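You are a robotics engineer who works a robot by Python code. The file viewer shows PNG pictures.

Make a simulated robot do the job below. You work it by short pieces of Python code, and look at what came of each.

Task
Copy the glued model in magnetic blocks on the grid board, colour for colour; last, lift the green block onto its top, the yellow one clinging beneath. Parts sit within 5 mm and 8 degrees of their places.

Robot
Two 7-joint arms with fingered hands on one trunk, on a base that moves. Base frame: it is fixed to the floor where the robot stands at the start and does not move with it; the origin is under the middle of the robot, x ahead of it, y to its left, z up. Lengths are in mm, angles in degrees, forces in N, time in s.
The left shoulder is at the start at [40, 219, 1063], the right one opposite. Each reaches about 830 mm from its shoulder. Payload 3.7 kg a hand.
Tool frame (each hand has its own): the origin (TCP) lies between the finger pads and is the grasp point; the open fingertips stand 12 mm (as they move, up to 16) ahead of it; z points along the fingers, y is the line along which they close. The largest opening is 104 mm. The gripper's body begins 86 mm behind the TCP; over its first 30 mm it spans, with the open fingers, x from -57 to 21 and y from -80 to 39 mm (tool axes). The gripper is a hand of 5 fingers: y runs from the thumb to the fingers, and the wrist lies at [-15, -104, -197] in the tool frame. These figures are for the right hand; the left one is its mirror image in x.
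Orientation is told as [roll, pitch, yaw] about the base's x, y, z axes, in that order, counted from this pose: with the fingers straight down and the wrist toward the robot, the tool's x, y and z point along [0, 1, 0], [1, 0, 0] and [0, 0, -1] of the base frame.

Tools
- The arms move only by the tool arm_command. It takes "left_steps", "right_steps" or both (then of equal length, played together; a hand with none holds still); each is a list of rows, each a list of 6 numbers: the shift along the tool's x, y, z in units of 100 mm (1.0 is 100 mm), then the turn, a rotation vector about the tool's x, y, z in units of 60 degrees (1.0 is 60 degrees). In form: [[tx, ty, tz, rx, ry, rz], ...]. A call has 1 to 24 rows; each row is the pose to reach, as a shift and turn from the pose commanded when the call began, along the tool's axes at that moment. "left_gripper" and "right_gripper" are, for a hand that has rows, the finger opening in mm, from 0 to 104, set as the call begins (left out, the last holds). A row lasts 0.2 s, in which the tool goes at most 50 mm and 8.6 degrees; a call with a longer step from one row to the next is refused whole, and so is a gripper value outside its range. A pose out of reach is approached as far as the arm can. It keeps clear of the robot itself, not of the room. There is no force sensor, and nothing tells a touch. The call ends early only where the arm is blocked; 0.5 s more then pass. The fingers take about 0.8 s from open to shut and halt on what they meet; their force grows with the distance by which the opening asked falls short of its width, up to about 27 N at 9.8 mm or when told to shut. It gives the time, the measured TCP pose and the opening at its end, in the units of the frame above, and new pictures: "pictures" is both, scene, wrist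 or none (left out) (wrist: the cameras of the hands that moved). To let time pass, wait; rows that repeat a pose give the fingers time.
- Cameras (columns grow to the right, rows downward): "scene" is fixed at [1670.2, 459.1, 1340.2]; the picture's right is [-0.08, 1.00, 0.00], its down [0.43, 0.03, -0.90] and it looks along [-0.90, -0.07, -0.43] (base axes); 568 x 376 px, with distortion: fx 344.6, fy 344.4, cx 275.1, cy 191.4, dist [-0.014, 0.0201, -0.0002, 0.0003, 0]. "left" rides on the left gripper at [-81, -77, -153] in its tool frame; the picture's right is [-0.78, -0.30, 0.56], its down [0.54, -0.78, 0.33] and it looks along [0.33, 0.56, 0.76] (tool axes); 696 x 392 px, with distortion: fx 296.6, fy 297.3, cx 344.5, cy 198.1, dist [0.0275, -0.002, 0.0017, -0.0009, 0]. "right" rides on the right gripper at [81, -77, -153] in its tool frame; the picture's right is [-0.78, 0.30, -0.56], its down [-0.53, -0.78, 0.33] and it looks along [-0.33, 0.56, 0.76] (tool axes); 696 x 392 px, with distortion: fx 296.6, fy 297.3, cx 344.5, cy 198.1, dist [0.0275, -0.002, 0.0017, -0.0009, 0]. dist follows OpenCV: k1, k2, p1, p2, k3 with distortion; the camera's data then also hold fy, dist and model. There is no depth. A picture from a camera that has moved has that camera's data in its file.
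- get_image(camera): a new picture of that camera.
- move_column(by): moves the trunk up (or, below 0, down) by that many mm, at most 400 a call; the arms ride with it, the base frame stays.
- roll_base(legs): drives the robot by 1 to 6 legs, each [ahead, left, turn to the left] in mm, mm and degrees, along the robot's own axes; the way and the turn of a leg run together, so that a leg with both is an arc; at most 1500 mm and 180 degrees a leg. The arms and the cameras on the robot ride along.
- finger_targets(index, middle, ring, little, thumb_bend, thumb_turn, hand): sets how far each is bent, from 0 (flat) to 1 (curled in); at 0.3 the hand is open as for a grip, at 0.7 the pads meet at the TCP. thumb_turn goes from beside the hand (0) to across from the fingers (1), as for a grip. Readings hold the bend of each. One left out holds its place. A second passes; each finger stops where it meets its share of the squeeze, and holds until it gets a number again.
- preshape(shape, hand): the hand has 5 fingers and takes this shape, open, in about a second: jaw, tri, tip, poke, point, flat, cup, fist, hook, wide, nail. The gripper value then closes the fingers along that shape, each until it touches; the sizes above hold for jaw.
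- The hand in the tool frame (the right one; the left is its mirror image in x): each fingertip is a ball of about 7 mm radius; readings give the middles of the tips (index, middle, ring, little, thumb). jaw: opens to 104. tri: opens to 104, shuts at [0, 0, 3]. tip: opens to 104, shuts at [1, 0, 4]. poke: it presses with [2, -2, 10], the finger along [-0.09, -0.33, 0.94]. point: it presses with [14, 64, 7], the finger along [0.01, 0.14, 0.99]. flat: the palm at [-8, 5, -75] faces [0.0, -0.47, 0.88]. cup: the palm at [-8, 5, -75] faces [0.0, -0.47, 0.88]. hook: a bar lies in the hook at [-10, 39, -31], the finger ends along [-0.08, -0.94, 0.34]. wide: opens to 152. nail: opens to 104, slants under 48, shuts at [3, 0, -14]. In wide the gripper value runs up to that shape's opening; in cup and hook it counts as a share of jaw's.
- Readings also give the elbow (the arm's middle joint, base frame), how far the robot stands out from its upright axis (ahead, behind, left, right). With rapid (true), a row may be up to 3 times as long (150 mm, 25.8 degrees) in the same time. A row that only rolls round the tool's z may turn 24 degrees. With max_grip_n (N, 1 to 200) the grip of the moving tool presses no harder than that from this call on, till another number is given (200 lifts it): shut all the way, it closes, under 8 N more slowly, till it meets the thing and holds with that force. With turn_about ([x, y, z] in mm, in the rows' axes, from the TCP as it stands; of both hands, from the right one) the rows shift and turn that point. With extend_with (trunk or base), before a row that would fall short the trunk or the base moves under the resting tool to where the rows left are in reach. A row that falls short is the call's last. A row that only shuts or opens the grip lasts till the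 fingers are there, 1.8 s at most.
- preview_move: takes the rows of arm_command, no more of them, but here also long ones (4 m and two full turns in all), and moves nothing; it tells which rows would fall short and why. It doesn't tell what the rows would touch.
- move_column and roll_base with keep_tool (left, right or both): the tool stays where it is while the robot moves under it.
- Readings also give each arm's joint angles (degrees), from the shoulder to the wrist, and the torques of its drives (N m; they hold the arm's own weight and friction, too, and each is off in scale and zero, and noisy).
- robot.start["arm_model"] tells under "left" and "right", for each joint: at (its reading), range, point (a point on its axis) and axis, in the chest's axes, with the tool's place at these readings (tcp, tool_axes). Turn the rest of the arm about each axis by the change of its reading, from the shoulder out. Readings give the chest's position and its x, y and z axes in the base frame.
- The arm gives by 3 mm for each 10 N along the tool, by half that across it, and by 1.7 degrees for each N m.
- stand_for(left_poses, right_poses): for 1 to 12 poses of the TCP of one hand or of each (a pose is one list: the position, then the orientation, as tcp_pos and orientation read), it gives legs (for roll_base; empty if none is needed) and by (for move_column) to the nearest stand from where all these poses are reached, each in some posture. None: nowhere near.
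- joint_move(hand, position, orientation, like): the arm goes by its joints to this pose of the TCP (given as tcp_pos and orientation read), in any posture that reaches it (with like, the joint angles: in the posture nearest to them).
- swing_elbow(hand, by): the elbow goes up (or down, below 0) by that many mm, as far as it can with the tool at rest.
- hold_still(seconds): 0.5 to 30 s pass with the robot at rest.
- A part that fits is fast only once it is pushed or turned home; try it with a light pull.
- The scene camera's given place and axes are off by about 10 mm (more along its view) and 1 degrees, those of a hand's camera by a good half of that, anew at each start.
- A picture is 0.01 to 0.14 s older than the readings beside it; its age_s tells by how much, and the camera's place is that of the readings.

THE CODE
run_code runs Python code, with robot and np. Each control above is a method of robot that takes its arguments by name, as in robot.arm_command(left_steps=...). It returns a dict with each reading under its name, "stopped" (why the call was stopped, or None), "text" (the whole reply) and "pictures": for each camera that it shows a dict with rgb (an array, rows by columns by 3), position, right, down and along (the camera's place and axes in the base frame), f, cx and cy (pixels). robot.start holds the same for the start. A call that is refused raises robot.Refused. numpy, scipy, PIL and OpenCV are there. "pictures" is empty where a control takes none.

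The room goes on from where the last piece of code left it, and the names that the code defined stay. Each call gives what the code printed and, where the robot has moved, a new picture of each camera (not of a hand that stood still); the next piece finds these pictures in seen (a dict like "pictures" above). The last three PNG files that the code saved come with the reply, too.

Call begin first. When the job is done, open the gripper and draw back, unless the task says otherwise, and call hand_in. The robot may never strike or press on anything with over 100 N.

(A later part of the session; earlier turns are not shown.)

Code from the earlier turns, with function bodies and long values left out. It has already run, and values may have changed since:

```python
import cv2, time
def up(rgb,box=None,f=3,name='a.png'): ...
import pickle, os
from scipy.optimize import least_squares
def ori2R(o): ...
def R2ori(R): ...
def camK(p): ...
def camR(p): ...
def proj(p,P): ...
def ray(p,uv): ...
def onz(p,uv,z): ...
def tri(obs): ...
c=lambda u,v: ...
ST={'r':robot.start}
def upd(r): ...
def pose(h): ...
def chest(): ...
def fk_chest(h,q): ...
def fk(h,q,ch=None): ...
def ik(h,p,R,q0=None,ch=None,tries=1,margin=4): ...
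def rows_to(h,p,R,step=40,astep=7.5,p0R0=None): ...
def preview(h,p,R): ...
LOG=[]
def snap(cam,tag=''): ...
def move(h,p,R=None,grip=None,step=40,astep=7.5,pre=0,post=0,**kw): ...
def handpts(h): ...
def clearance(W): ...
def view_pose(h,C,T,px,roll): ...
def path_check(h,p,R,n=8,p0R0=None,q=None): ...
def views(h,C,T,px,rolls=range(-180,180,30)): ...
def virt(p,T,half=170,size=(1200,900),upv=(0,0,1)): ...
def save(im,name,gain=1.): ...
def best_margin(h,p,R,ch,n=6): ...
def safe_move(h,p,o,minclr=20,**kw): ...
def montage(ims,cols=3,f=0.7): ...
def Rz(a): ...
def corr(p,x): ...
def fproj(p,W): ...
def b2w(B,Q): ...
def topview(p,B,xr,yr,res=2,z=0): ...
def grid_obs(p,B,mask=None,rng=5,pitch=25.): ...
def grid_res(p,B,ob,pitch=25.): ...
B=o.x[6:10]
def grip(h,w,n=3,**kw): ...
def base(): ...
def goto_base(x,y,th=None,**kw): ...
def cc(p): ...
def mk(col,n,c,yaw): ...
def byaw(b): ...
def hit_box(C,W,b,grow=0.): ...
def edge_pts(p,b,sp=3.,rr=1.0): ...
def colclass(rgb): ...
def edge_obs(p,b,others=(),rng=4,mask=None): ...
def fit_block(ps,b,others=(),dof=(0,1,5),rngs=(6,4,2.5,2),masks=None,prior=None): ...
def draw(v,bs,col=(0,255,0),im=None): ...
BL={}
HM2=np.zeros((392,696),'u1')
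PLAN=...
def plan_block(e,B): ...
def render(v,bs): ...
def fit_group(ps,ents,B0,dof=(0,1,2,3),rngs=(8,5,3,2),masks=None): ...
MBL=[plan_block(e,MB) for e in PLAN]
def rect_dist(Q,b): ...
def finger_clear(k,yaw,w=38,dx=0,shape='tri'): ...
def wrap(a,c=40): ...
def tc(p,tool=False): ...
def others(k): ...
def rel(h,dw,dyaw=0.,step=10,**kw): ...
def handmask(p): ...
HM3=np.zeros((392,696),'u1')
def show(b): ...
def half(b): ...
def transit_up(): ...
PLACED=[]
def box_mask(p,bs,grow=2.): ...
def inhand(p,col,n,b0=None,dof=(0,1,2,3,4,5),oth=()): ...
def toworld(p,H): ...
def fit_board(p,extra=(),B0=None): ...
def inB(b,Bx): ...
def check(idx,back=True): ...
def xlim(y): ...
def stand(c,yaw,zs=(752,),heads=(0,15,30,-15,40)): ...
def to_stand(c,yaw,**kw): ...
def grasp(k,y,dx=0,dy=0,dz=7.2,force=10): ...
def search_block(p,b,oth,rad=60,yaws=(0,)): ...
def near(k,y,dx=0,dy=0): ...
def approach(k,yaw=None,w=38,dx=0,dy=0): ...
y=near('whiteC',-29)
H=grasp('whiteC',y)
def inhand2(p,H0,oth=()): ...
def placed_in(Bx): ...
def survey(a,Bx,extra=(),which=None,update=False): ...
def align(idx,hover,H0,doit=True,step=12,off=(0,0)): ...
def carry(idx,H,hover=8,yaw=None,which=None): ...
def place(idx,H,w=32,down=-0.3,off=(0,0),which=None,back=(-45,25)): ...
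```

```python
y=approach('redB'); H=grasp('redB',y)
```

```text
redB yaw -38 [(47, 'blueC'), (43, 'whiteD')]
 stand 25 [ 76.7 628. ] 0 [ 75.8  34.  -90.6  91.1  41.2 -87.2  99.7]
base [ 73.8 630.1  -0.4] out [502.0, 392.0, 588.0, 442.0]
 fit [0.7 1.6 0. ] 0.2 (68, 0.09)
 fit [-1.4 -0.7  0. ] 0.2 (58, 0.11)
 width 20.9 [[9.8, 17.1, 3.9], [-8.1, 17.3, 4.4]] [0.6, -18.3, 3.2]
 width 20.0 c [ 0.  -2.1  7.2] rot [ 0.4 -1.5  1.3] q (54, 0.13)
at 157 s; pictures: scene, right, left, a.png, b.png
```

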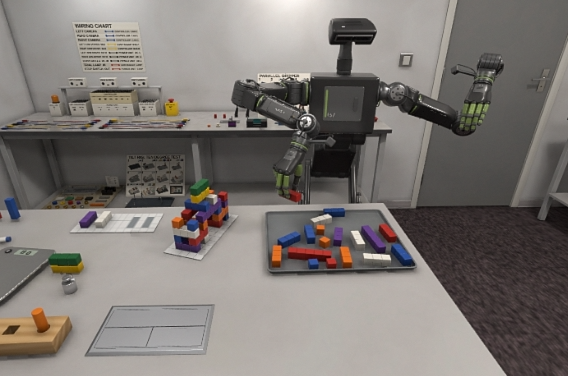

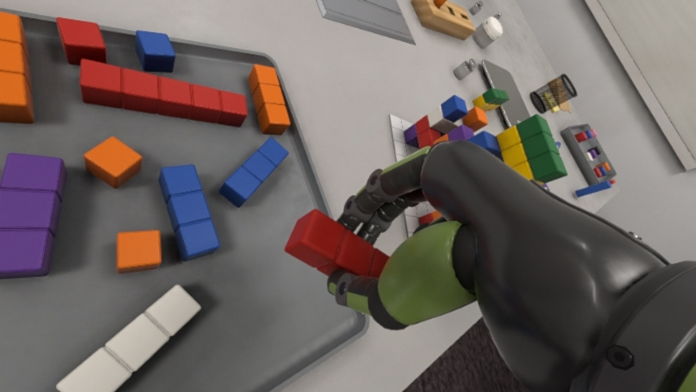

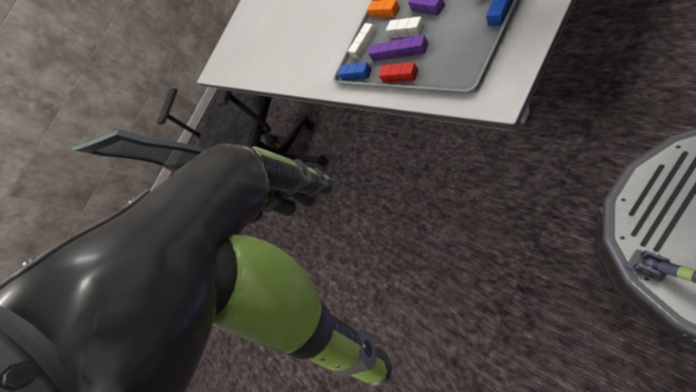

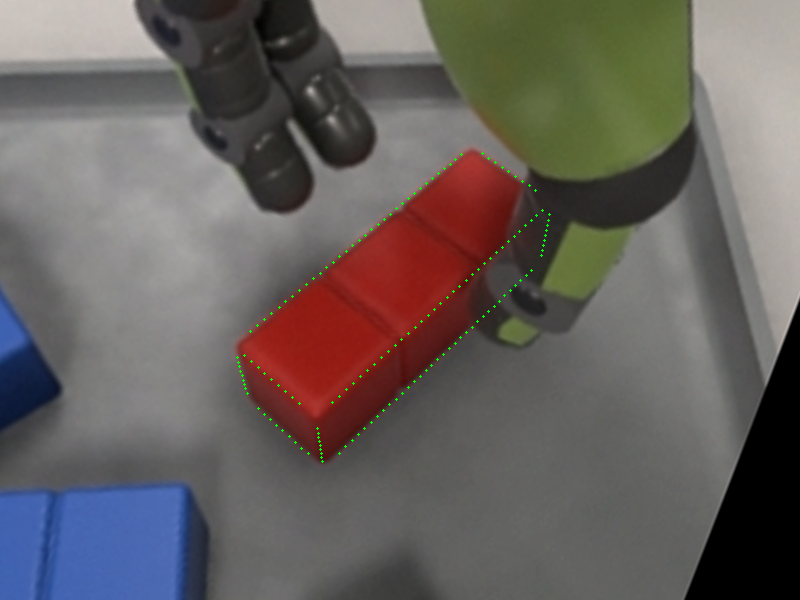

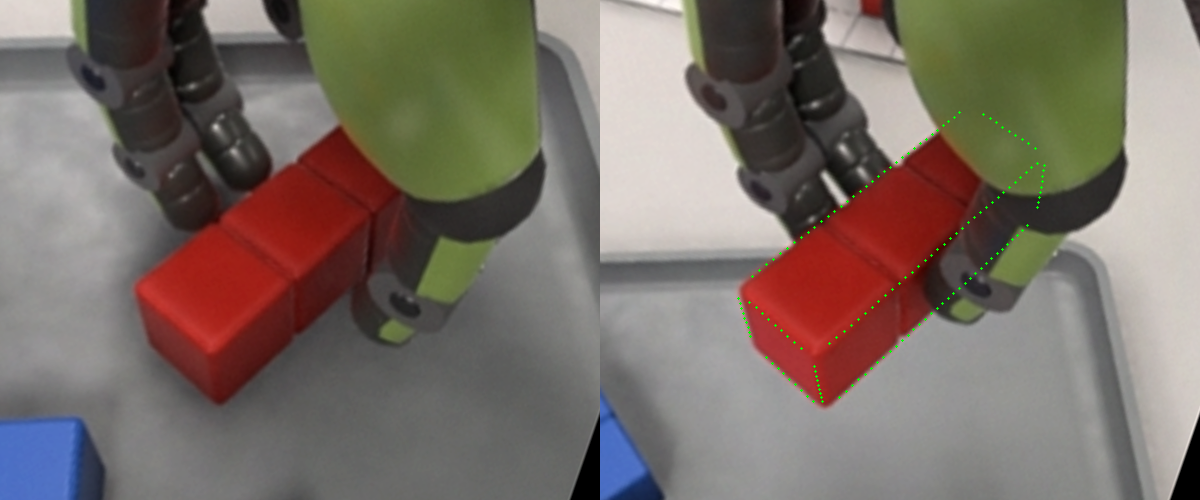

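```python
def clearance(W):
    c=(W[:,2]-730)[W[:,0]>470]; c=c.min() if len(c) else 999
    for b in MBL:
        d=np.maximum(np.abs((W-b['c'])@b['R'])-half(b),0); c=min(c,np.linalg.norm(d,axis=1).min())
    return c
def carry(idx,H,hover=8,yaw=None,which=None):
    e=PLAN[idx];T=plan_block(e,B); yaw=B[3]+90-e[5] if yaw is None else yaw
    t=transit_up(); move('right',t,ori2R((0,0,yaw+base()[2])))
    if abs(base()[2])>3: goto_base(*base()[:2],0)
    bx=T['c'][0]-490
    if base()[0]<bx-40 : goto_base(base()[0],T['c'][1]+140+100,0)
    goto_base(bx,T['c'][1]+140,0)
    R=ori2R((0,0,yaw))
    assert safe_move('right',T['c']+[0,0,60]-R@H['c'],R)
    assert 17<ST['r']['right_gripper_width']<27
    a,H1,W,Bx=align(idx,hover,H,doit=False); out=survey(a,Bx,[W],which)
    v=virt(tc(a),T['c'],half=130,size=(800,600)); save(draw(v,placed_in(Bx),(255,0,0)),'b.png')
    assert abs(Bx-B)[:3].max()<4
    for i,(c,yw,q) in out.items():
        if q[0]>25: assert np.linalg.norm(c[:2]-PLAN[i][2:4])<3.5,'placed block off'
    align(idx,hover,H)
    a,H1,W,Bx=align(idx,hover,H,doit=False)
    v=virt(tc(a),W['c'],half=90,size=(700,500))
    save(draw(v,[W],im=draw(v,placed_in(Bx)+[plan_block(e,Bx)],(255,0,0))),'b.png',1.1)
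    c,yw=inB(W,Bx); return np.linalg.norm(c[:2]-e[2:4])<2.5 and abs(yw)<2 and H1['q'][0]>20
if carry(2,H): place(2,H,w=36)
```

```text
base [ 76.7 133.6  -0.2] out [529.0, 390.0, 584.0, 510.0]
base [182.3  27.1  -0.3] out [530.0, 389.0, 583.0, 512.0]
 hand c [-0.2 -2.2  7.3] rot [ 0.4 -1.4  5.3] q (25, 0.08) | board [ 2.  -0.6  0.  -0.2] (12, 14) 0.02 | off [-2.1  1.1 59.5] -5.4
   #0 purple3 err [-0.2 -0.6] yaw -0.5 q (0, 9)
   #1 white3 err [-0.  0.] yaw 0.0 q (0, 9)
 hand c [-0.3 -1.8  7.2] rot [ 0.8 -1.3  4. ] q (23, 0.1) | board [ 2.  -0.6  0.1 -0.2] (12, 14) 0.02 | off [-1.9  1.6 59.6] -4.1
 hand c [-0.8 -2.4  7.2] rot [2.3 1.  0.7] q (29, 0.07) | board [ 1.6 -0.1  0.6 -0. ] (9, 14) 0.02 | off [1.8 0.2 8.4] 3.3
at 170 s; pictures: scene, right, left, b.png
```

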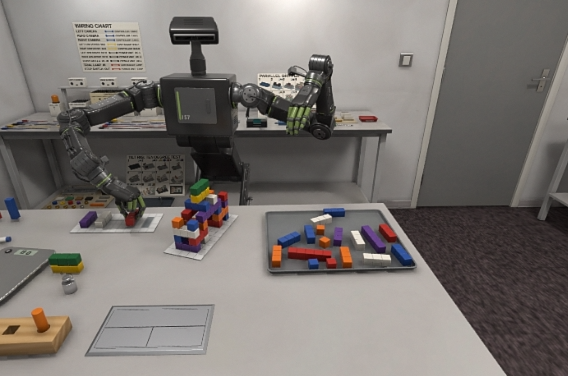

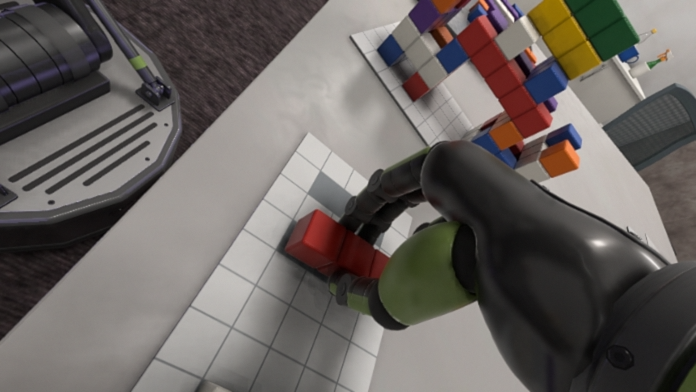

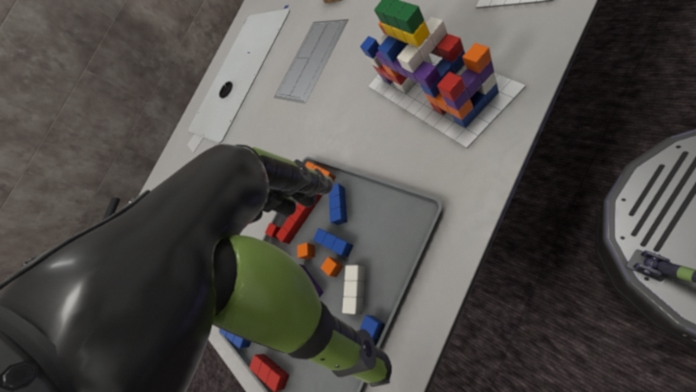

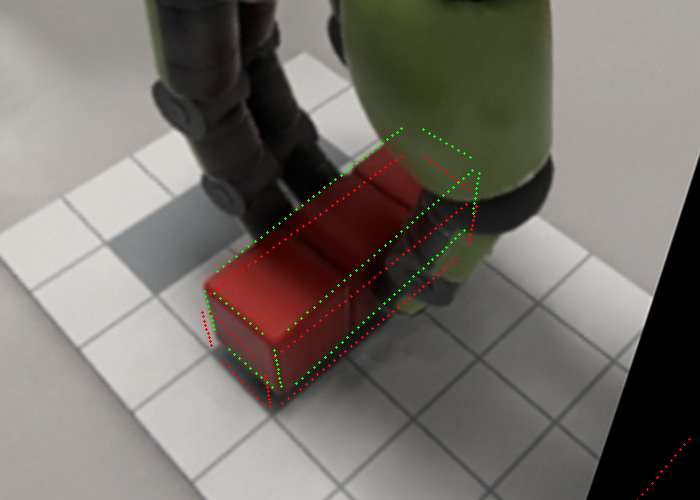

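```python
def colclass(rgb):
    rgb=np.asarray(rgb,float);r,g,b=rgb[...,0],rgb[...,1],rgb[...,2];mx=rgb.max(-1)+1e-6;mn=rgb.min(-1);s=(mx-mn)/mx;d=mx-mn+1e-6
    h=np.where(r>=mx-1e-3,(g-b)/d%6,np.where(g>=mx-1e-3,(b-r)/d+2,(r-g)/d+4))*60; ok=d>9
    return dict(red=ok&(s>.25)&((h<13)|(h>340)),orange=ok&(s>.3)&(h>12)&(h<38),blue=ok&(s>.22)&(h>195)&(h<245),purple=ok&(s>.17)&(h>245)&(h<325),
      white=(s<.22)&(mx>70),green=ok&(s>.25)&(h>105)&(h<175),yellow=ok&(s>.35)&(h>37)&(h<62))
for p in LOG[-3:]: print(show(inhand2(p,H)))
def inhand2(p,H0,oth=()):
    F=fit_block([tc(p,True)],H0,oth,dof=(0,1),masks=[HM3],rngs=(4,2.5,2),prior=np.array([1.5,1.5,2.,.7,.7,.7]))
    return F
for p in LOG[-3:]: print(show(inhand2(p,H)))
align(2,8,H);a,H1,W,Bx=align(2,8,H,doit=False)
c,yw=inB(W,Bx)
if np.linalg.norm(c[:2]-PLAN[2][2:4])<2.5 and abs(yw)<2: place(2,H,w=36,which=[2])
```

```text
c [ 0.4 -2.2  7.3] rot [ 0.6 -1.1  5. ] q (52, 0.14)
c [ 0.4 -2.2  7.3] rot [ 0.6 -1.1  5. ] q (53, 0.13)
c [-0.3 -2.6  7.2] rot [ 1.9 -0.6  1.8] q (52, 0.13)
c [ 0.3 -1.2  7.2] rot [ 0.4 -1.5  1.3] q (38, 0.41)
c [ 0.3 -1.4  7.2] rot [ 0.4 -1.5  1.3] q (36, 0.36)
c [-0.4 -2.4  7.2] rot [ 0.4 -1.5  1.3] q (43, 0.37)
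 hand c [-0.4 -2.4  7.2] rot [ 0.4 -1.5  1.3] q (38, 0.31) | board [ 1.6 -0.1  0.6 -0. ] (9, 14) 0.02 | off [1.4 0.2 8.4] 2.7
 hand c [-0.5 -2.6  7.2] rot [ 0.4 -1.5  1.3] q (48, 0.22) | board [1.5 0.  0.2 0. ] (9, 12) 0.02 | off [-0.3 -0.5  8.5] -0.0
 hand c [-0.4 -2.6  7.2] rot [ 0.4 -1.5  1.3] q (44, 0.27) | board [1.5 0.  0.2 0. ] (9, 12) 0.02 | off [-0.4 -0.4  8.5] -0.0
 hand c [-0.5 -2.4  7.2] rot [ 0.4 -1.5  1.3] q (35, 0.1) | board [ 1.8 -1.   0.1  0. ] (9, 12) 0.02 | off [0.6 0.1 0.1] 0.1
 open 36.0 [[8.6, 24.7, 3.5], [-9.2, 25.3, 3.3]] [0.1, -26.0, 3.3]
 board [ 2.4 -0.3  0.5  0. ] (13, 14) 0.03
   #2 red3 err [ 0.5 -0. ] yaw 1.3 q (66, 0.11)
at 176 s; pictures: scene, right, a.png
```

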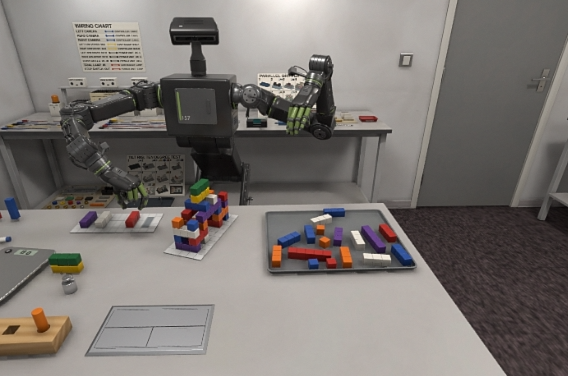

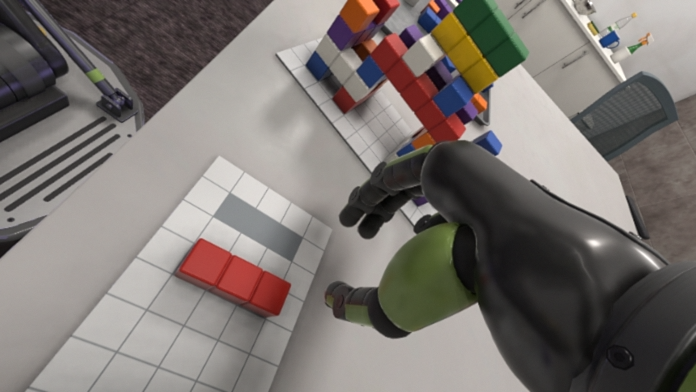

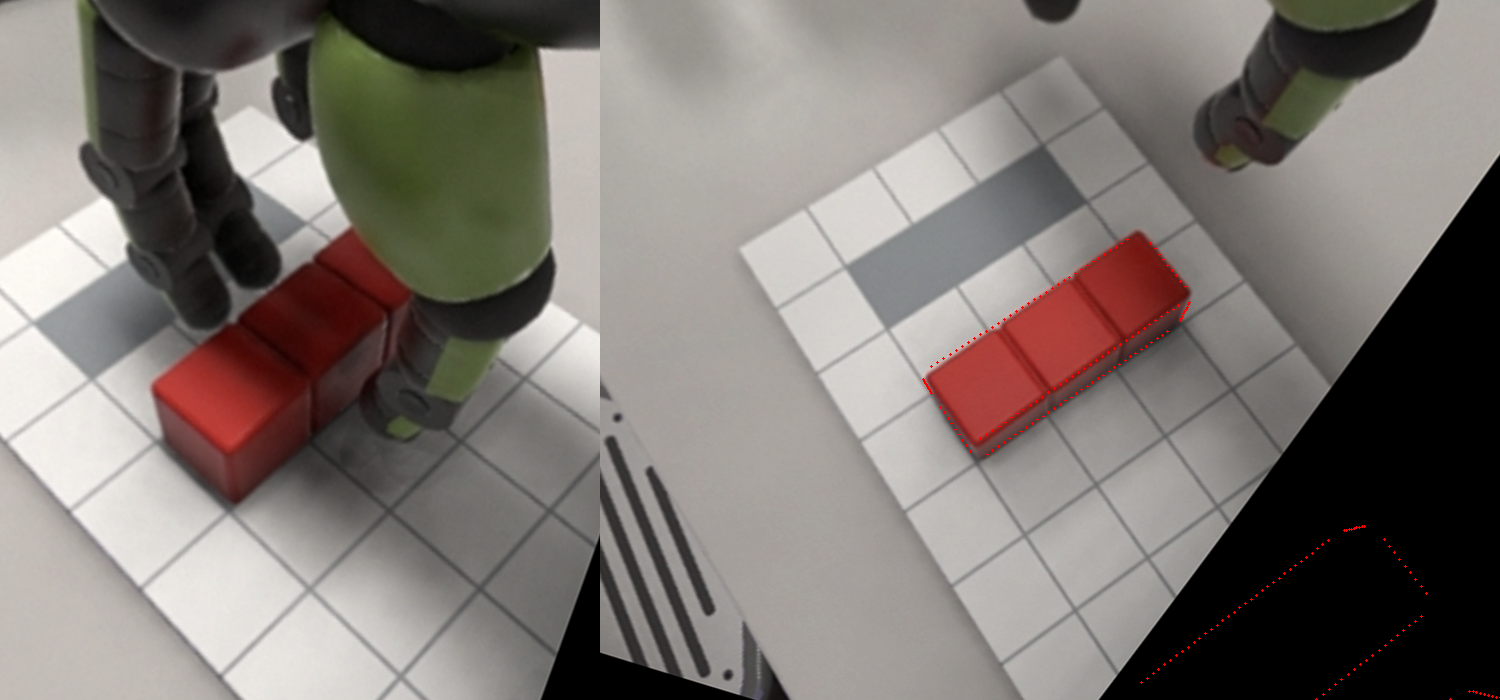

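```python
def inhand2(p,H0,oth=()):
    return fit_block([tc(p,True)],H0,oth,dof=(0,1,5),masks=[HM3],rngs=(4,2.5,2),prior=np.array([1.2,1.2,2.,.7,.7,.4]))
_save=save
def save(im,name,gain=1.):
    if isinstance(im,dict): im=im['rgb']
    f=min(1,1000/im.shape[1],560/im.shape[0]); _save(cv2.resize(im,None,fx=f,fy=f,interpolation=cv2.INTER_AREA),name,gain)
def pick(k,yaw=None,w=38,dx=0,dy=0,dz=7.2):
    y=approach(k,yaw,w,dx,dy); H=grasp(k,y,dx,dy,dz); os.remove('a.png'); return H
H=pick('blueC')
```

```text
blueC yaw 43 [(12, 'red5'), (57, 'orangeB')]
 stand 25 [184.8 633.4] 0 [ 68.7  47.2 -78.5  84.7  81.  -47.8  -8.2]
base [179.5 651.9   0. ] out [510.0, 388.0, 581.0, 545.0]
 fit [-0.9 -0.7  0. ] -0.2 (70, 0.16)
 fit [ 1.3 -0.8  0. ] 0.1 (67, 0.11)
 width 18.7 [[10.1, 15.7, 3.8], [-9.0, 17.6, 4.8]] [0.0, -19.0, 3.1]
 width 18.6 c [-1.4 -2.1  7.4] rot [ 1.3 -0.9 -1.1] q (54, 0.17)
at 190 s; pictures: scene, right, left, b.png
```

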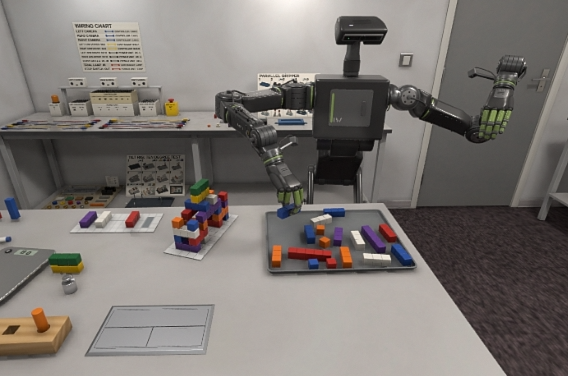

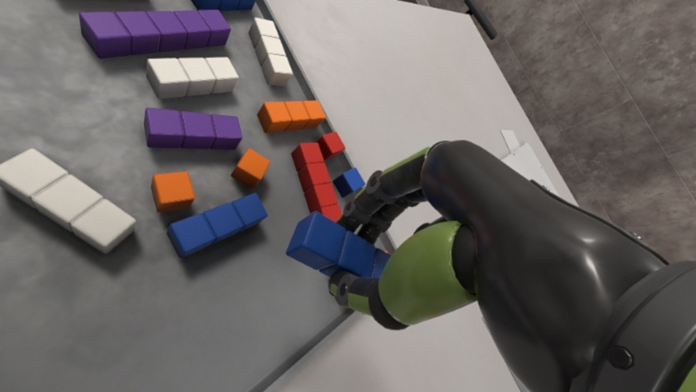

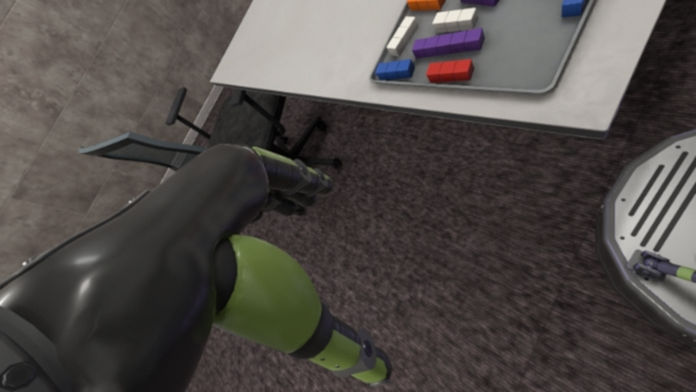

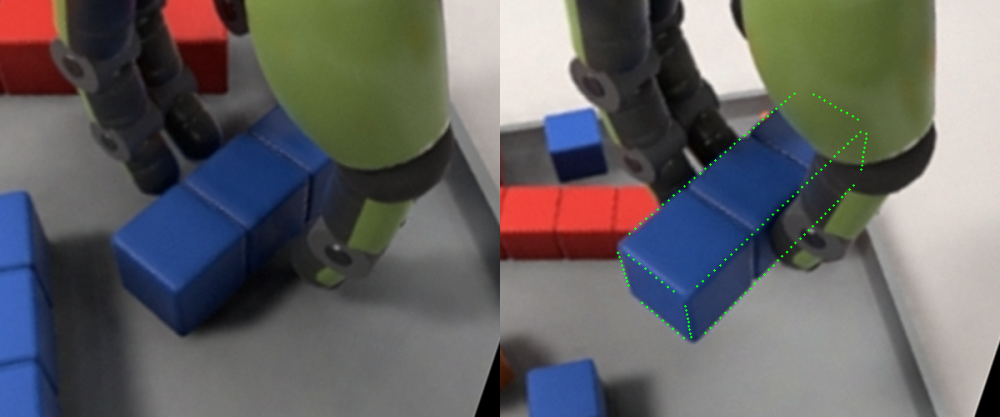

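```python
def put(idx,H,w=32,which=None,yaw=None,hover=8,**kw):
    ok=carry(idx,H,hover=hover,yaw=yaw,which=which)
    if not ok:
        align(idx,hover,H);a,H1,W,Bx=align(idx,hover,H,doit=False);c,yw=inB(W,Bx)
        ok=np.linalg.norm(c[:2]-PLAN[idx][2:4])<2.5 and abs(yw)<2 and H1['q'][0]>20
    if ok:
        os.remove('b.png'); place(idx,H,w=w,which=None if which is None else list(which)+[idx],**kw)
    else: print('NOT PLACED')
put(3,H,which=[2])
```

```text
move err [ 0.5 -0.8  2.9] 0.3 
base [179.1  81.    0.4] out [528.0, 385.0, 579.0, 513.0]
 hand c [-2.1 -2.   7.4] rot [ 1.3 -0.9 -3. ] q (39, 0.12) | board [ 2.6 -1.9  0.4 -0. ] (3, 5) 0.04 | off [-2.1 -0.5 59.7] 3.0
   #2 red3 err [ 0.  -0.1] yaw 1.5 q (68, 0.08)
 hand c [-2.2 -1.8  7.4] rot [ 1.3 -0.9 -3.4] q (42, 0.16) | board [ 2.6 -1.9  0.4 -0. ] (3, 5) 0.03 | off [-2.  -0.3 59.7] 3.3
 hand c [-1.4 -2.6  7.4] rot [ 1.3 -0.9 -1.3] q (35, 0.08) | board [0. 0. 0. 0.] 0 9 | off [ 1.6 -1.   8.8] -2.0
 hand c [-1.4 -2.7  7.4] rot [ 1.3 -0.9 -1.1] q (43, 0.16) | board [0. 0. 0. 0.] 0 9 | off [ 1.6 -1.1  8.8] -2.1
 hand c [-1.5 -2.7  7.4] rot [ 1.3 -0.9 -0.7] q (37, 0.11) | board [0. 0. 0. 0.] 0 9 | off [ 1.4 -0.   0.1] -0.9
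 open 30.2 [[9.0, 23.4, 3.7], [-9.1, 23.7, 4.4]] [-0.4, -23.9, 3.0]
 board [ 1.9 -1.6 -0.4 -0. ] (4, 4) 0.04
   #2 red3 err [ 1.  -0.1] yaw 1.7 q (58, 0.18)
   #3 blue3 err [-0.8  1.2] yaw 0.8 q (65, 0.23)
at 205 s; pictures: scene, right, left, a.png
```

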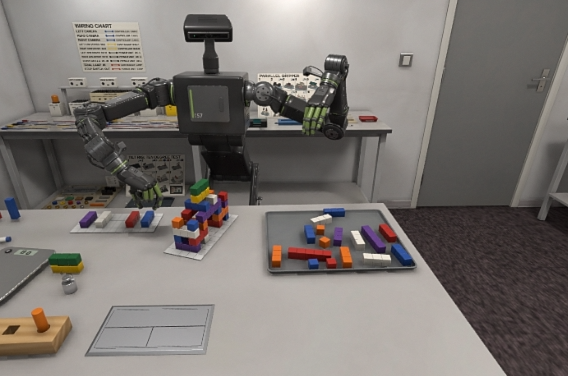

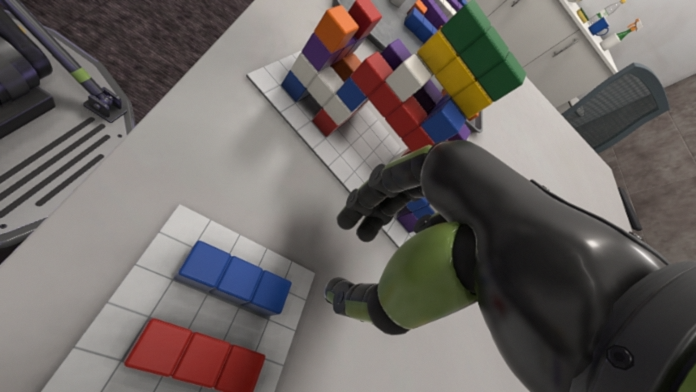

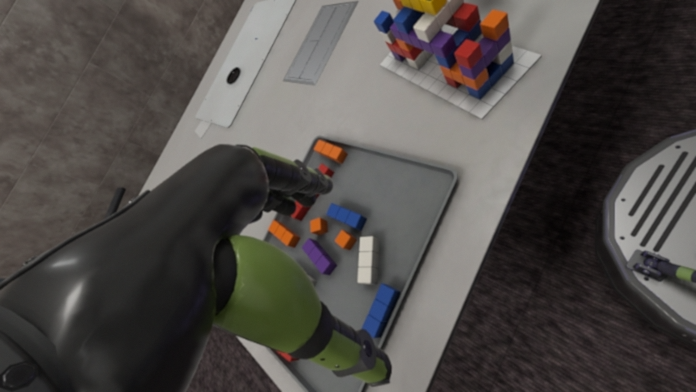

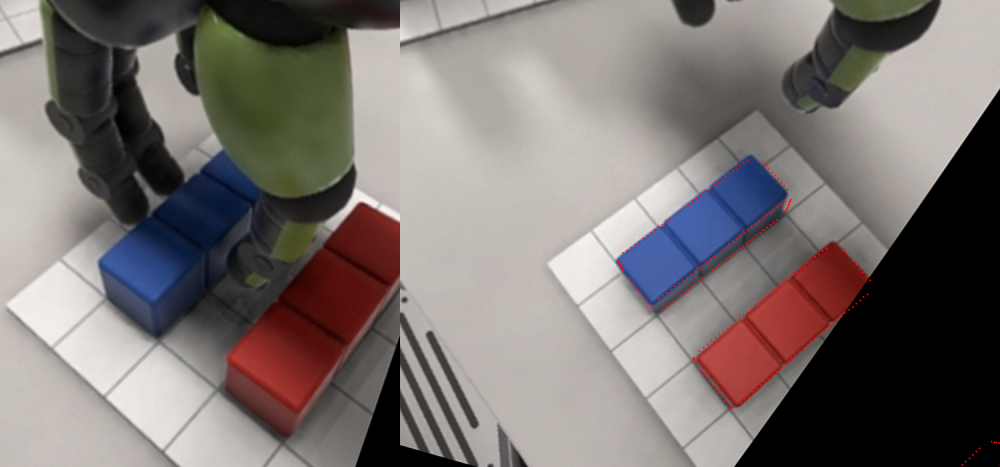

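```python
LASTB=[B.copy()]
def fit_board(p,extra=(),B0=None):
    q=tc(p); Bx=LASTB[0].copy(); Bp=Bx.copy(); n=None
    for rng in(4.5,2.5):
        ps=placed_in(Bx)
        m=cv2.dilate(HM3|HM2,np.ones((5,5),'u1'))|box_mask(q,list(extra)+ps,1.)
        ob=grid_obs(q,Bx,mask=m,rng=rng); eo=[]
        for b in ps:
            o=edge_obs(q,b,[x for x in ps if x is not b]+list(extra),rng,HM2|HM3)
            if o is not None and len(o[0]): eo.append(((o[0]@b['R'].T+b['c']-Bx[:3])@Rz(Bx[3]),o[1],o[2]))
        eo=[np.concatenate(x) for x in zip(*eo)] if eo else None
        def f(x):
            r=[(x-Bp)*[.1,.1,.5,.7]]
            if len(ob): r.append(grid_res(q,x,ob))
            if eo: r.append(.15*((fproj(q,b2w(x,eo[0]))-eo[1])*eo[2]).sum(1))
            return np.concatenate(r)
        o=least_squares(f,Bx,loss='soft_l1',f_scale=.2);Bx=o.x
    n=(int((ob[:,0]==0).sum()),int((ob[:,0]==1).sum())) if len(ob) else (0,0)
    LASTB[0]=Bx.copy()
    return Bx,n+(len(eo[0]) if eo else 0,),round(float(np.median(abs(o.fun))),2)
for i,(dx,dy,yw) in enumerate([(0.2,-.8,-.4),(.4,.3,.3),(.5,0,1.5),(-.8,1.2,.8)]):
    PLACED[i]['c']=PLACED[i]['c']+Rz(B[3])@[dx,dy,0];PLACED[i]['R']=Rz(yw)@PLACED[i]['R']
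rl=[p for p in LOG if p['cam']=='right' and p['right_tcp_pos'][1]>300]
print([(i,p['right_tcp_pos']) for i,p in enumerate(rl)][:16])
TB=np.array([720,560,745,6.])
ims=[]
for i in(1,6,12):
    im,uv,X,Y=topview(tc(rl[i]),TB,(-200,180),(-120,230),1.5,z=0); im=im.copy()
    for b in BL.values():
        Q=np.array([[1,1,0],[1,-1,0],[-1,-1,0],[-1,1,0]])*half(b);q=(Q@b['R'].T+b['c']-TB[:3])@Rz(6)
        cv2.polylines(im,[np.c_[(230-q[:,1])*1.5,(180-q[:,0])*1.5].round().astype('i4')],True,(0,255,0),1)
    ims.append(im)
_save(np.hstack(ims),'a.png',1.2)
```

```text
[(0, [596.2, 566.6, 1000.0]), (1, [760.6, 440.6, 979.9]), (2, [780.1, 401.3, 879.6]), (3, [761.0, 598.1, 880.8]), (4, [647.8, 450.9, 880.7]), (5, [639.6, 632.9, 829.2]), (6, [642.5, 631.3, 779.4]), (7, [640.8, 629.1, 751.8]), (8, [641.3, 627.4, 853.3]), (9, [587.1, 671.2, 820.8]), (10, [584.9, 702.4, 778.1]), (11, [584.9, 702.4, 778.1]), (12, [617.0, 654.0, 824.1]), (13, [618.9, 675.2, 779.4]), (14, [617.7, 676.7, 752.7]), (15, [618.8, 674.6, 856.2])]
at 205 s; pictures: a.png
```

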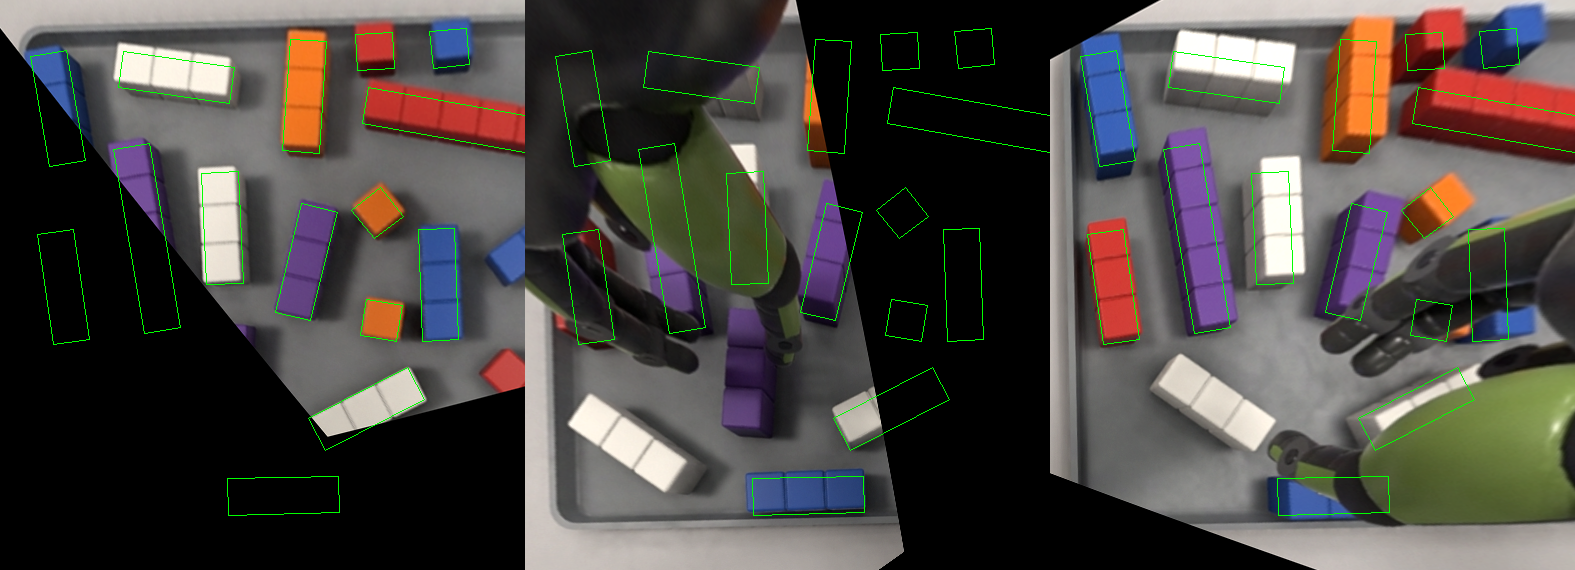

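```python
PLAN[4:8]=[('white',3,-25,75,1,90),('blue',3,-25,-75,1,90),('red',3,25,-75,1,90),('orange',3,25,75,1,90)]
H=pick('whiteD',w=36)
ok=carry(4,H,hover=14,which=[2,3]);print(ok)
```

```text
whiteD yaw 33 [(3, 'orangec2'), (28, 'blueD')]
 stand 25 [149.5 676.4] 0 [ 61.   50.2 -75.6 111.9  51.4 -56.5  32.1]
base [160.1 679.6  -0.4] out [512.0, 380.0, 576.0, 533.0]
 fit [0.3 0.5 0. ] -0.1 (58, 0.16)
 fit [-0.8 -0.8  0. ] 0.1 (50, 0.13)
 width 19.4 [[9.3, 16.0, 4.2], [-8.2, 16.3, 3.9]] [-0.2, -18.9, 2.4]
 width 19.4 c [-1.2 -1.6  6.9] rot [ 0.8 -0.7 -2.3] q (52, 0.09)
base [147.1  58.5   0.1] out [513.0, 383.0, 579.0, 511.0]
 hand c [-1.4 -1.7  6.9] rot [ 0.8 -0.7 -2.7] q (39, 0.14) | board [ 0.2  0.7  1.  -0.1] (5, 10, 138) 0.06 | off [-0.9 -1.1 58.2] 2.6
   #2 red3 err [-0.1  1.7] yaw 1.4 q (29, 0.14)
   #3 blue3 err [-1.2  1.2] yaw 0.6 q (79, 0.19)
 hand c [-1.3 -1.7  6.9] rot [ 0.8 -0.7 -2.7] q (41, 0.17) | board [ 0.2  0.7  1.1 -0.1] (5, 10, 129) 0.05 | off [-0.9 -1.1 58.1] 2.7
 hand c [-1.3 -1.7  6.9] rot [ 0.8 -0.7 -2.5] q (40, 0.1) | board [0.4 0.5 0.3 0.1] (5, 5, 106) 0.06 | off [-0.7 -0.2 14.3] 0.1
False
at 229 s; pictures: scene, right, left, b.png
```

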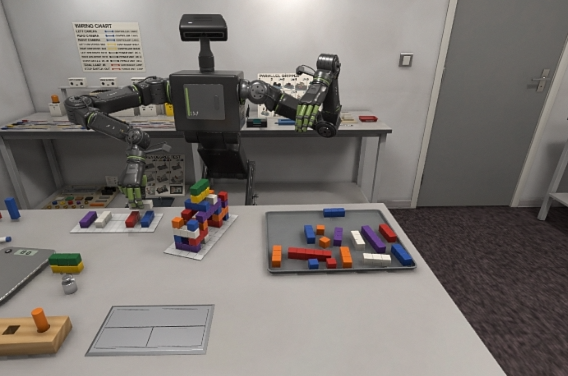

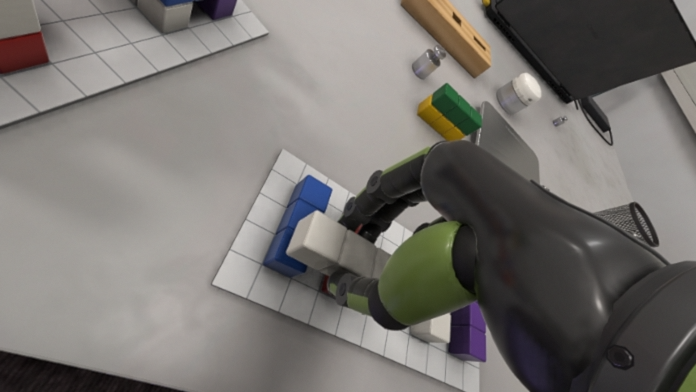

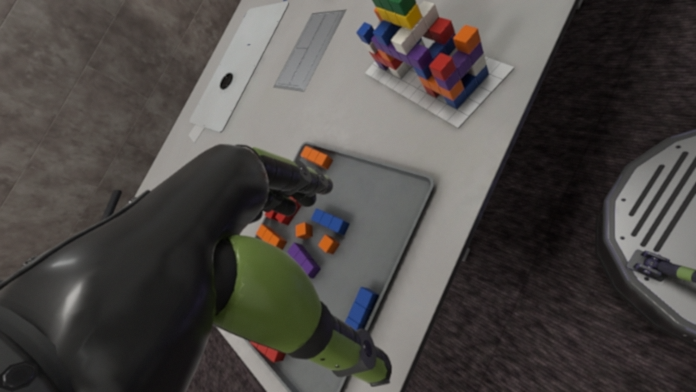

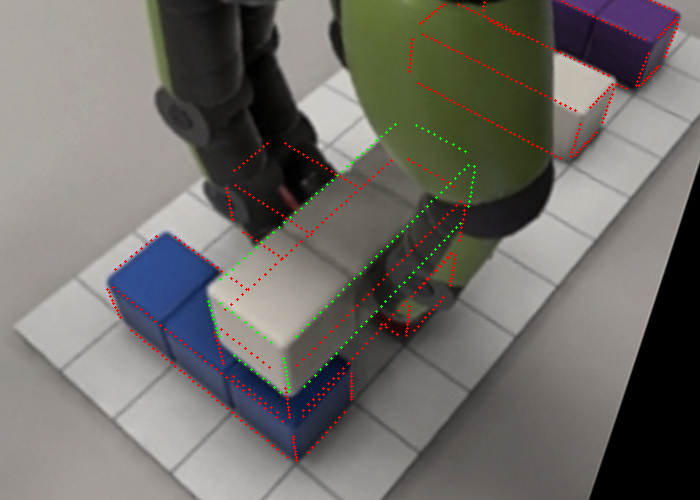

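```python
def inB(b,Bx):
    R=Rz(Bx[3]).T@b['R']; return (b['c']-Bx[:3])@Rz(Bx[3]),(np.degrees(np.arctan2(R[1,0],R[0,0]))+45)%90-45
place(4,H,w=36,back=(-45,35))
```

```text
hand c [-1.3 -1.7  6.9] rot [ 0.8 -0.7 -2.5] q (42, 0.12) | board [0.5 0.5 0.3 0.2] (5, 5, 106) 0.06 | off [-0.8 -0.2 14.4] -0.0
 hand c [-1.3 -1.7  6.9] rot [ 0.8 -0.7 -2.6] q (42, 0.12) | board [0.7 1.1 0.7 0.2] (5, 6, 100) 0.06 | off [ 0.8 -0.8  0.1] 0.0
 open 36.5 [[9.2, 25.1, 3.8], [-9.4, 25.0, 4.0]] [-0.4, -26.8, 3.5]
  move err [-2.9  1.4 -1.8] 0.0 
 board [-0.8  1.2  0.2  0.1] (12, 12, 188) 0.06
   #0 purple3 err [ 0.3 -0.9] yaw -0.1 q (31, 0.06)
   #1 white3 err [0.7 2. ] yaw 2.1 q (33, 0.19)
   #2 red3 err [ 0.5 -0.2] yaw 1.8 q (44, 0.1)
   #3 blue3 err [-0.8  0.6] yaw 1.6 q (46, 0.09)
   #4 white3 err [-0.6  0.3] yaw -1.0 q (85, 0.17)
at 234 s; pictures: scene, right, a.png
```

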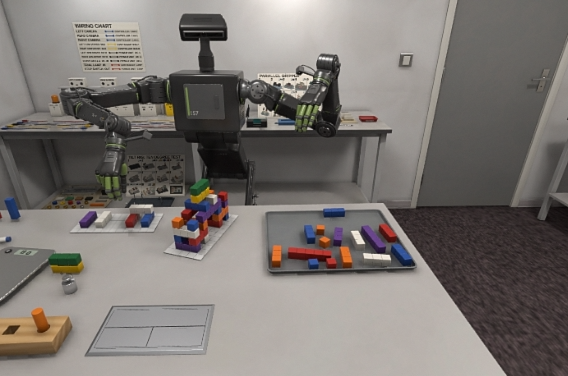

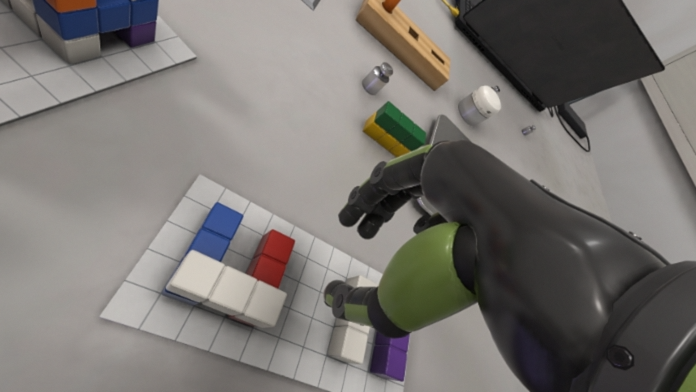

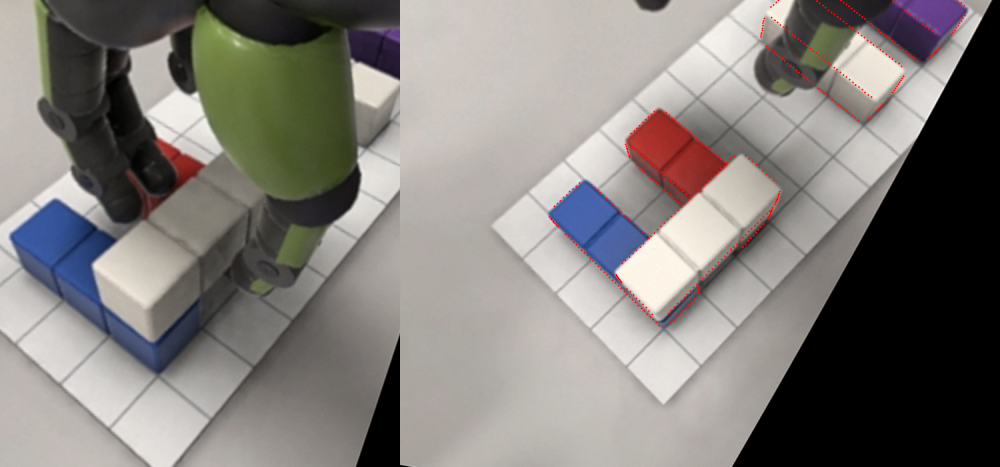

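```python
def shift(k,to,w=36,dz=12.,lift=5,yaw=None,newyaw=None,dx=0,dy=0):
    y=approach(k,yaw,w,dx,dy); b=BL[k];R=ori2R((0,0,y))
    move('right',b['c']+[0,0,dz]+R@np.array([dx,dy,0]),R,step=8); a1=snap('right')
    r=grip('right',0,n=1,max_grip_n=8);print(' width',r['right_gripper_width'],pose('right')[0])
    assert 17<r['right_gripper_width']<27
    rel('right',(0,0,lift),step=5)
    y2=y if newyaw is None else newyaw; R2=ori2R((0,0,y2)); tgt=np.r_[to,745.3]
    move('right',tgt+[0,0,dz+lift]+R2@np.array([dx,0,0]),R2,step=15,astep=5); a2=snap('right')
    move('right',tgt+[0,0,dz]+R2@np.array([dx,0,0]),R2,step=5)
    grip('right',38,n=1); rel('right',(0,0,26),step=10)
    b=dict(b);b['c']=tgt;b['R']=Rz(y2-y)@b['R']; a=snap('right');b2=fit_block([tc(a)],b,others(k),masks=[HM2]);print(' now',b2['c']-tgt,round(byaw(b2)-byaw(b),1),b2['q']);BL[k]=b2
    save(np.hstack([virt(tc(x,True),(0,0,10),half=70,size=(500,450),upv=(0,0,-1))['rgb'] for x in(a1,a2)]+[draw(virt(tc(a),b2['c'],half=70,size=(500,450)),[b2])]),'a.png',1.3)
    return y2
y=shift('blueD',(604,592))
```

```text
blueD yaw 7 [(72, 'orangec2'), (132, 'orangec2')]
 stand 25 [ 86.3 725.4] 0 [ 61.8  45.5 -78.5 116.   35.3 -73.5  65.9]
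base [ 92.2 719.6  -0.1] out [513.0, 382.0, 577.0, 513.0]
 fit [ 1.  -0.3  0. ] 0.9 (74, 0.08)
 fit [-1.7  1.1  0. ] -0.1 (53, 0.07)
 width 22.0 [567.1 586.1 759. ]
 now [-2.2  0.6  0. ] 0.0 (62, 0.09)
at 251 s; pictures: scene, right, left, a.png
```

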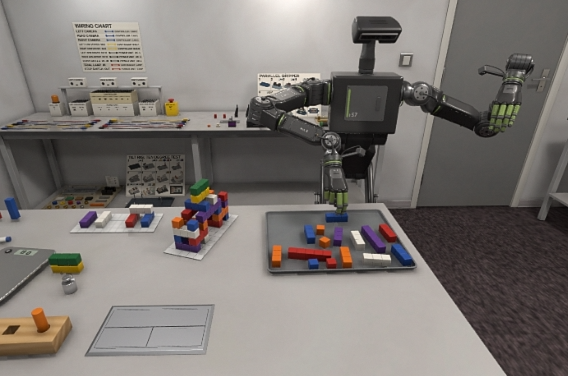

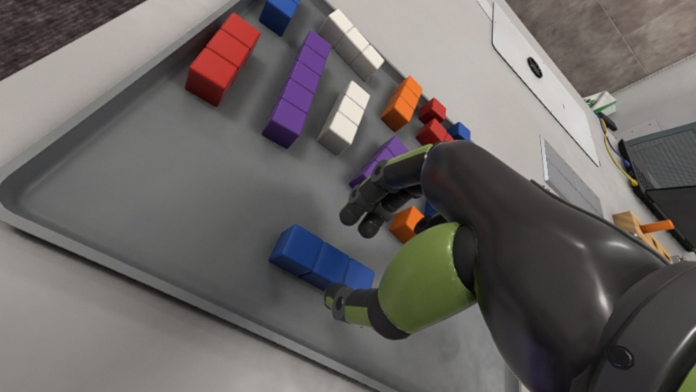

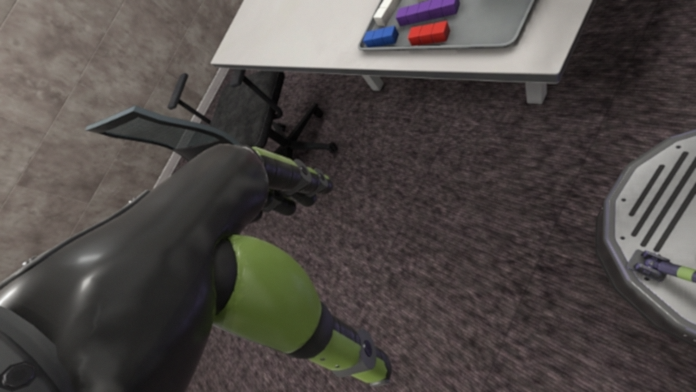

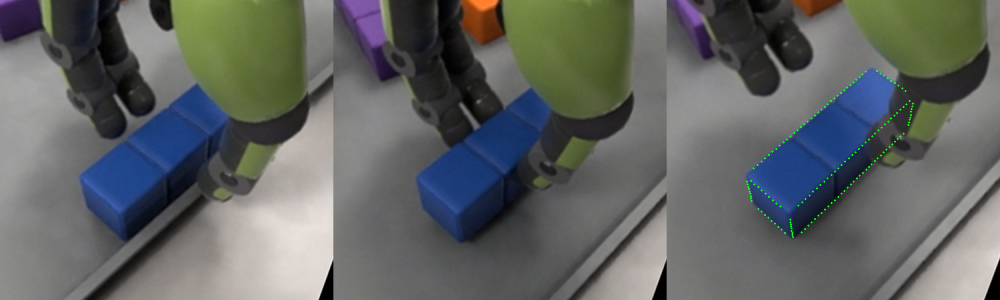

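```python
y=near('blueD',y);H=grasp('blueD',y)
put(5,H,w=36,which=[0,1],hover=14,back=(-45,35))
```

```text
fit [-0.5  0.6  0. ] -0.2 (67, 0.07)
 width 20.9 [[8.8, 15.4, 3.5], [-8.4, 17.0, 3.1]] [-0.2, -21.3, 2.3]
 width 18.1 c [ 0.5 -3.2  7.5] rot [ 0.5 -0.7 -0.1] q (55, 0.07)
base [90.2 -1.2 -0.2] out [509.0, 386.0, 578.0, 515.0]
base [168.7 -95.7   0.1] out [510.0, 386.0, 580.0, 513.0]
 hand c [ 0.2 -3.1  7.5] rot [ 0.5 -0.7  0.2] q (41, 0.08) | board [ 0.3 -0.1 -1.   0.3] (13, 18, 222) 0.06 | off [ 0.9 -1.4 59.4] -0.3
   #0 purple3 err [-1.2  0.8] yaw -0.3 q (29, 0.12)
   #1 white3 err [0.4 1. ] yaw 1.1 q (75, 0.23)
 hand c [ 0.2 -3.1  7.5] rot [ 0.5 -0.7  0.1] q (46, 0.11) | board [ 0.4 -0.1 -1.1  0.2] (13, 18, 229) 0.06 | off [ 0.8 -1.3 59.6] -0.1
 hand c [ 0.3 -3.1  7.5] rot [ 0.5 -0.7  0.3] q (45, 0.17) | board [ 0.6 -0.9  0.3  0.3] (13, 17, 196) 0.07 | off [-0.3  0.5 14. ] -0.4
 hand c [ 0.3 -3.1  7.5] rot [ 0.5 -0.7  0.1] q (39, 0.12) | board [ 0.6 -0.9  0.4  0.3] (13, 17, 196) 0.07 | off [-0.3  0.4 13.9] -0.2
 hand c [ 0.2 -3.2  7.5] rot [ 0.5 -0.7  0.8] q (44, 0.11) | board [-0.3  0.4 -0.6  0.2] (12, 16, 185) 0.07 | off [-0.2 -0.2  1.3] -0.8
 open 35.2 [[10.0, 25.5, 4.2], [-8.9, 24.8, 4.7]] [0.1, -26.1, 3.4]
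  move err [-0.7  0.2 -3.8] 0.0 
 board [-0.5  0.1 -1.8  0.2] (14, 17, 201) 0.06
   #0 purple3 err [ 0.1 -1.4] yaw -0.3 q (48, 0.07)
   #1 white3 err [0.3 0.2] yaw -0.6 q (55, 0.13)
   #5 blue3 err [ 0.5 -0.5] yaw 0.1 q (50, 0.1)
at 273 s; pictures: scene, right, left, a.png
```

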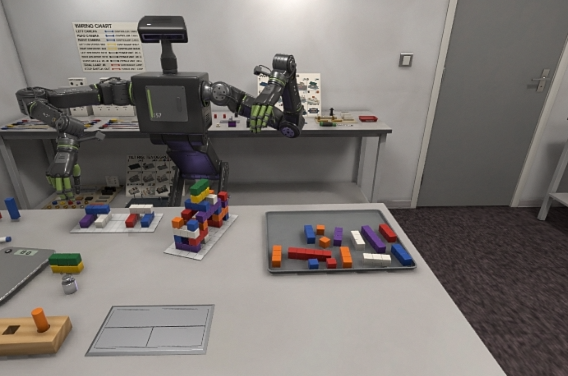

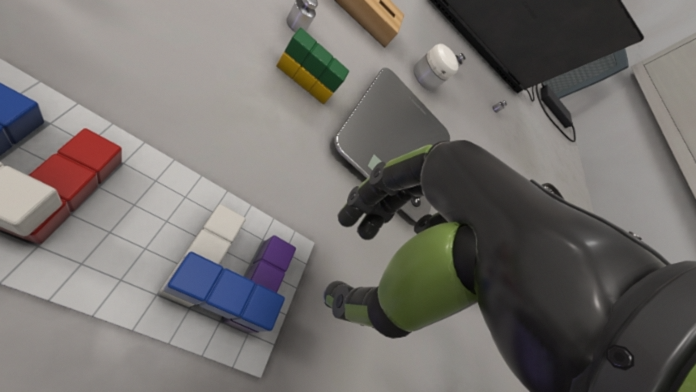

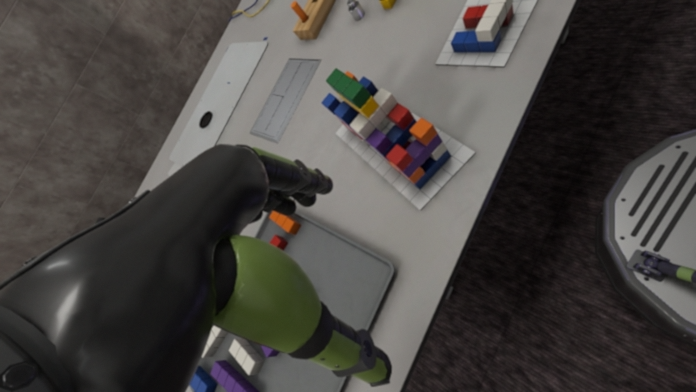

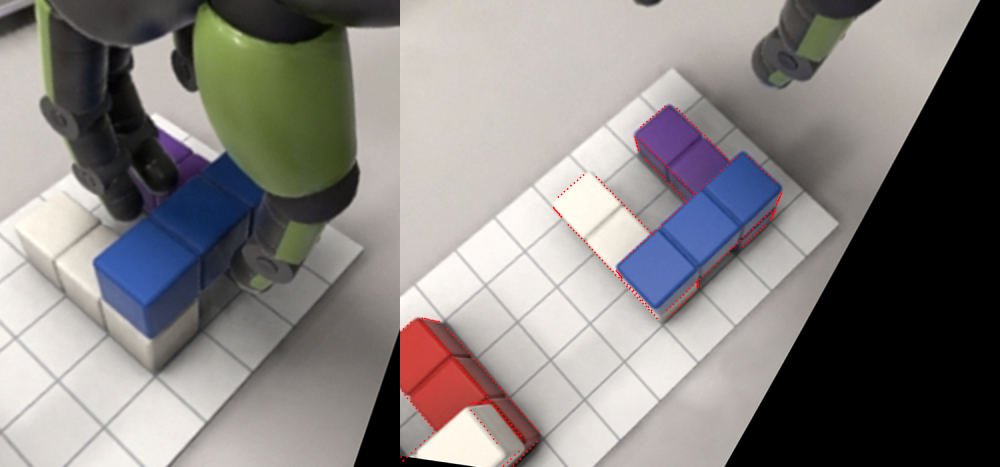

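```python
y=shift('redA',(605,660),lift=34,newyaw=75)
y=near('redA',y);H=grasp('redA',y);os.remove('a.png')
```

```text
redA yaw 104 [(65, 'purple5'), (9, 'purple5')]
 stand 25 [159.3 905.6] 0 [ 68.   32.7 -70.2  63.3 106.6 -80.6 -80.3]
base [163.4 891.7   0.3] out [545.0, 386.0, 580.0, 504.0]
 fit [ 1.8 -1.6  0. ] -0.1 (76, 0.13)
 fit [0.7 0.8 0. ] 0.2 (61, 0.16)
 width 21.2 [691.7 744.6 756.3]
 now [-1.1 -2.7  0. ] 2.2 (65, 0.11)
 fit [-0.1 -0.4  0. ] 0.0 (63, 0.11)
 width 20.8 [[8.1, 16.9, 3.5], [-9.4, 16.4, 4.3]] [-0.3, -19.6, 3.2]
 width 20.2 c [-1.1 -2.4  8.3] rot [ 1.7  0.1 -1.8] q (55, 0.08)
at 302 s; pictures: scene, right, left, b.png
```

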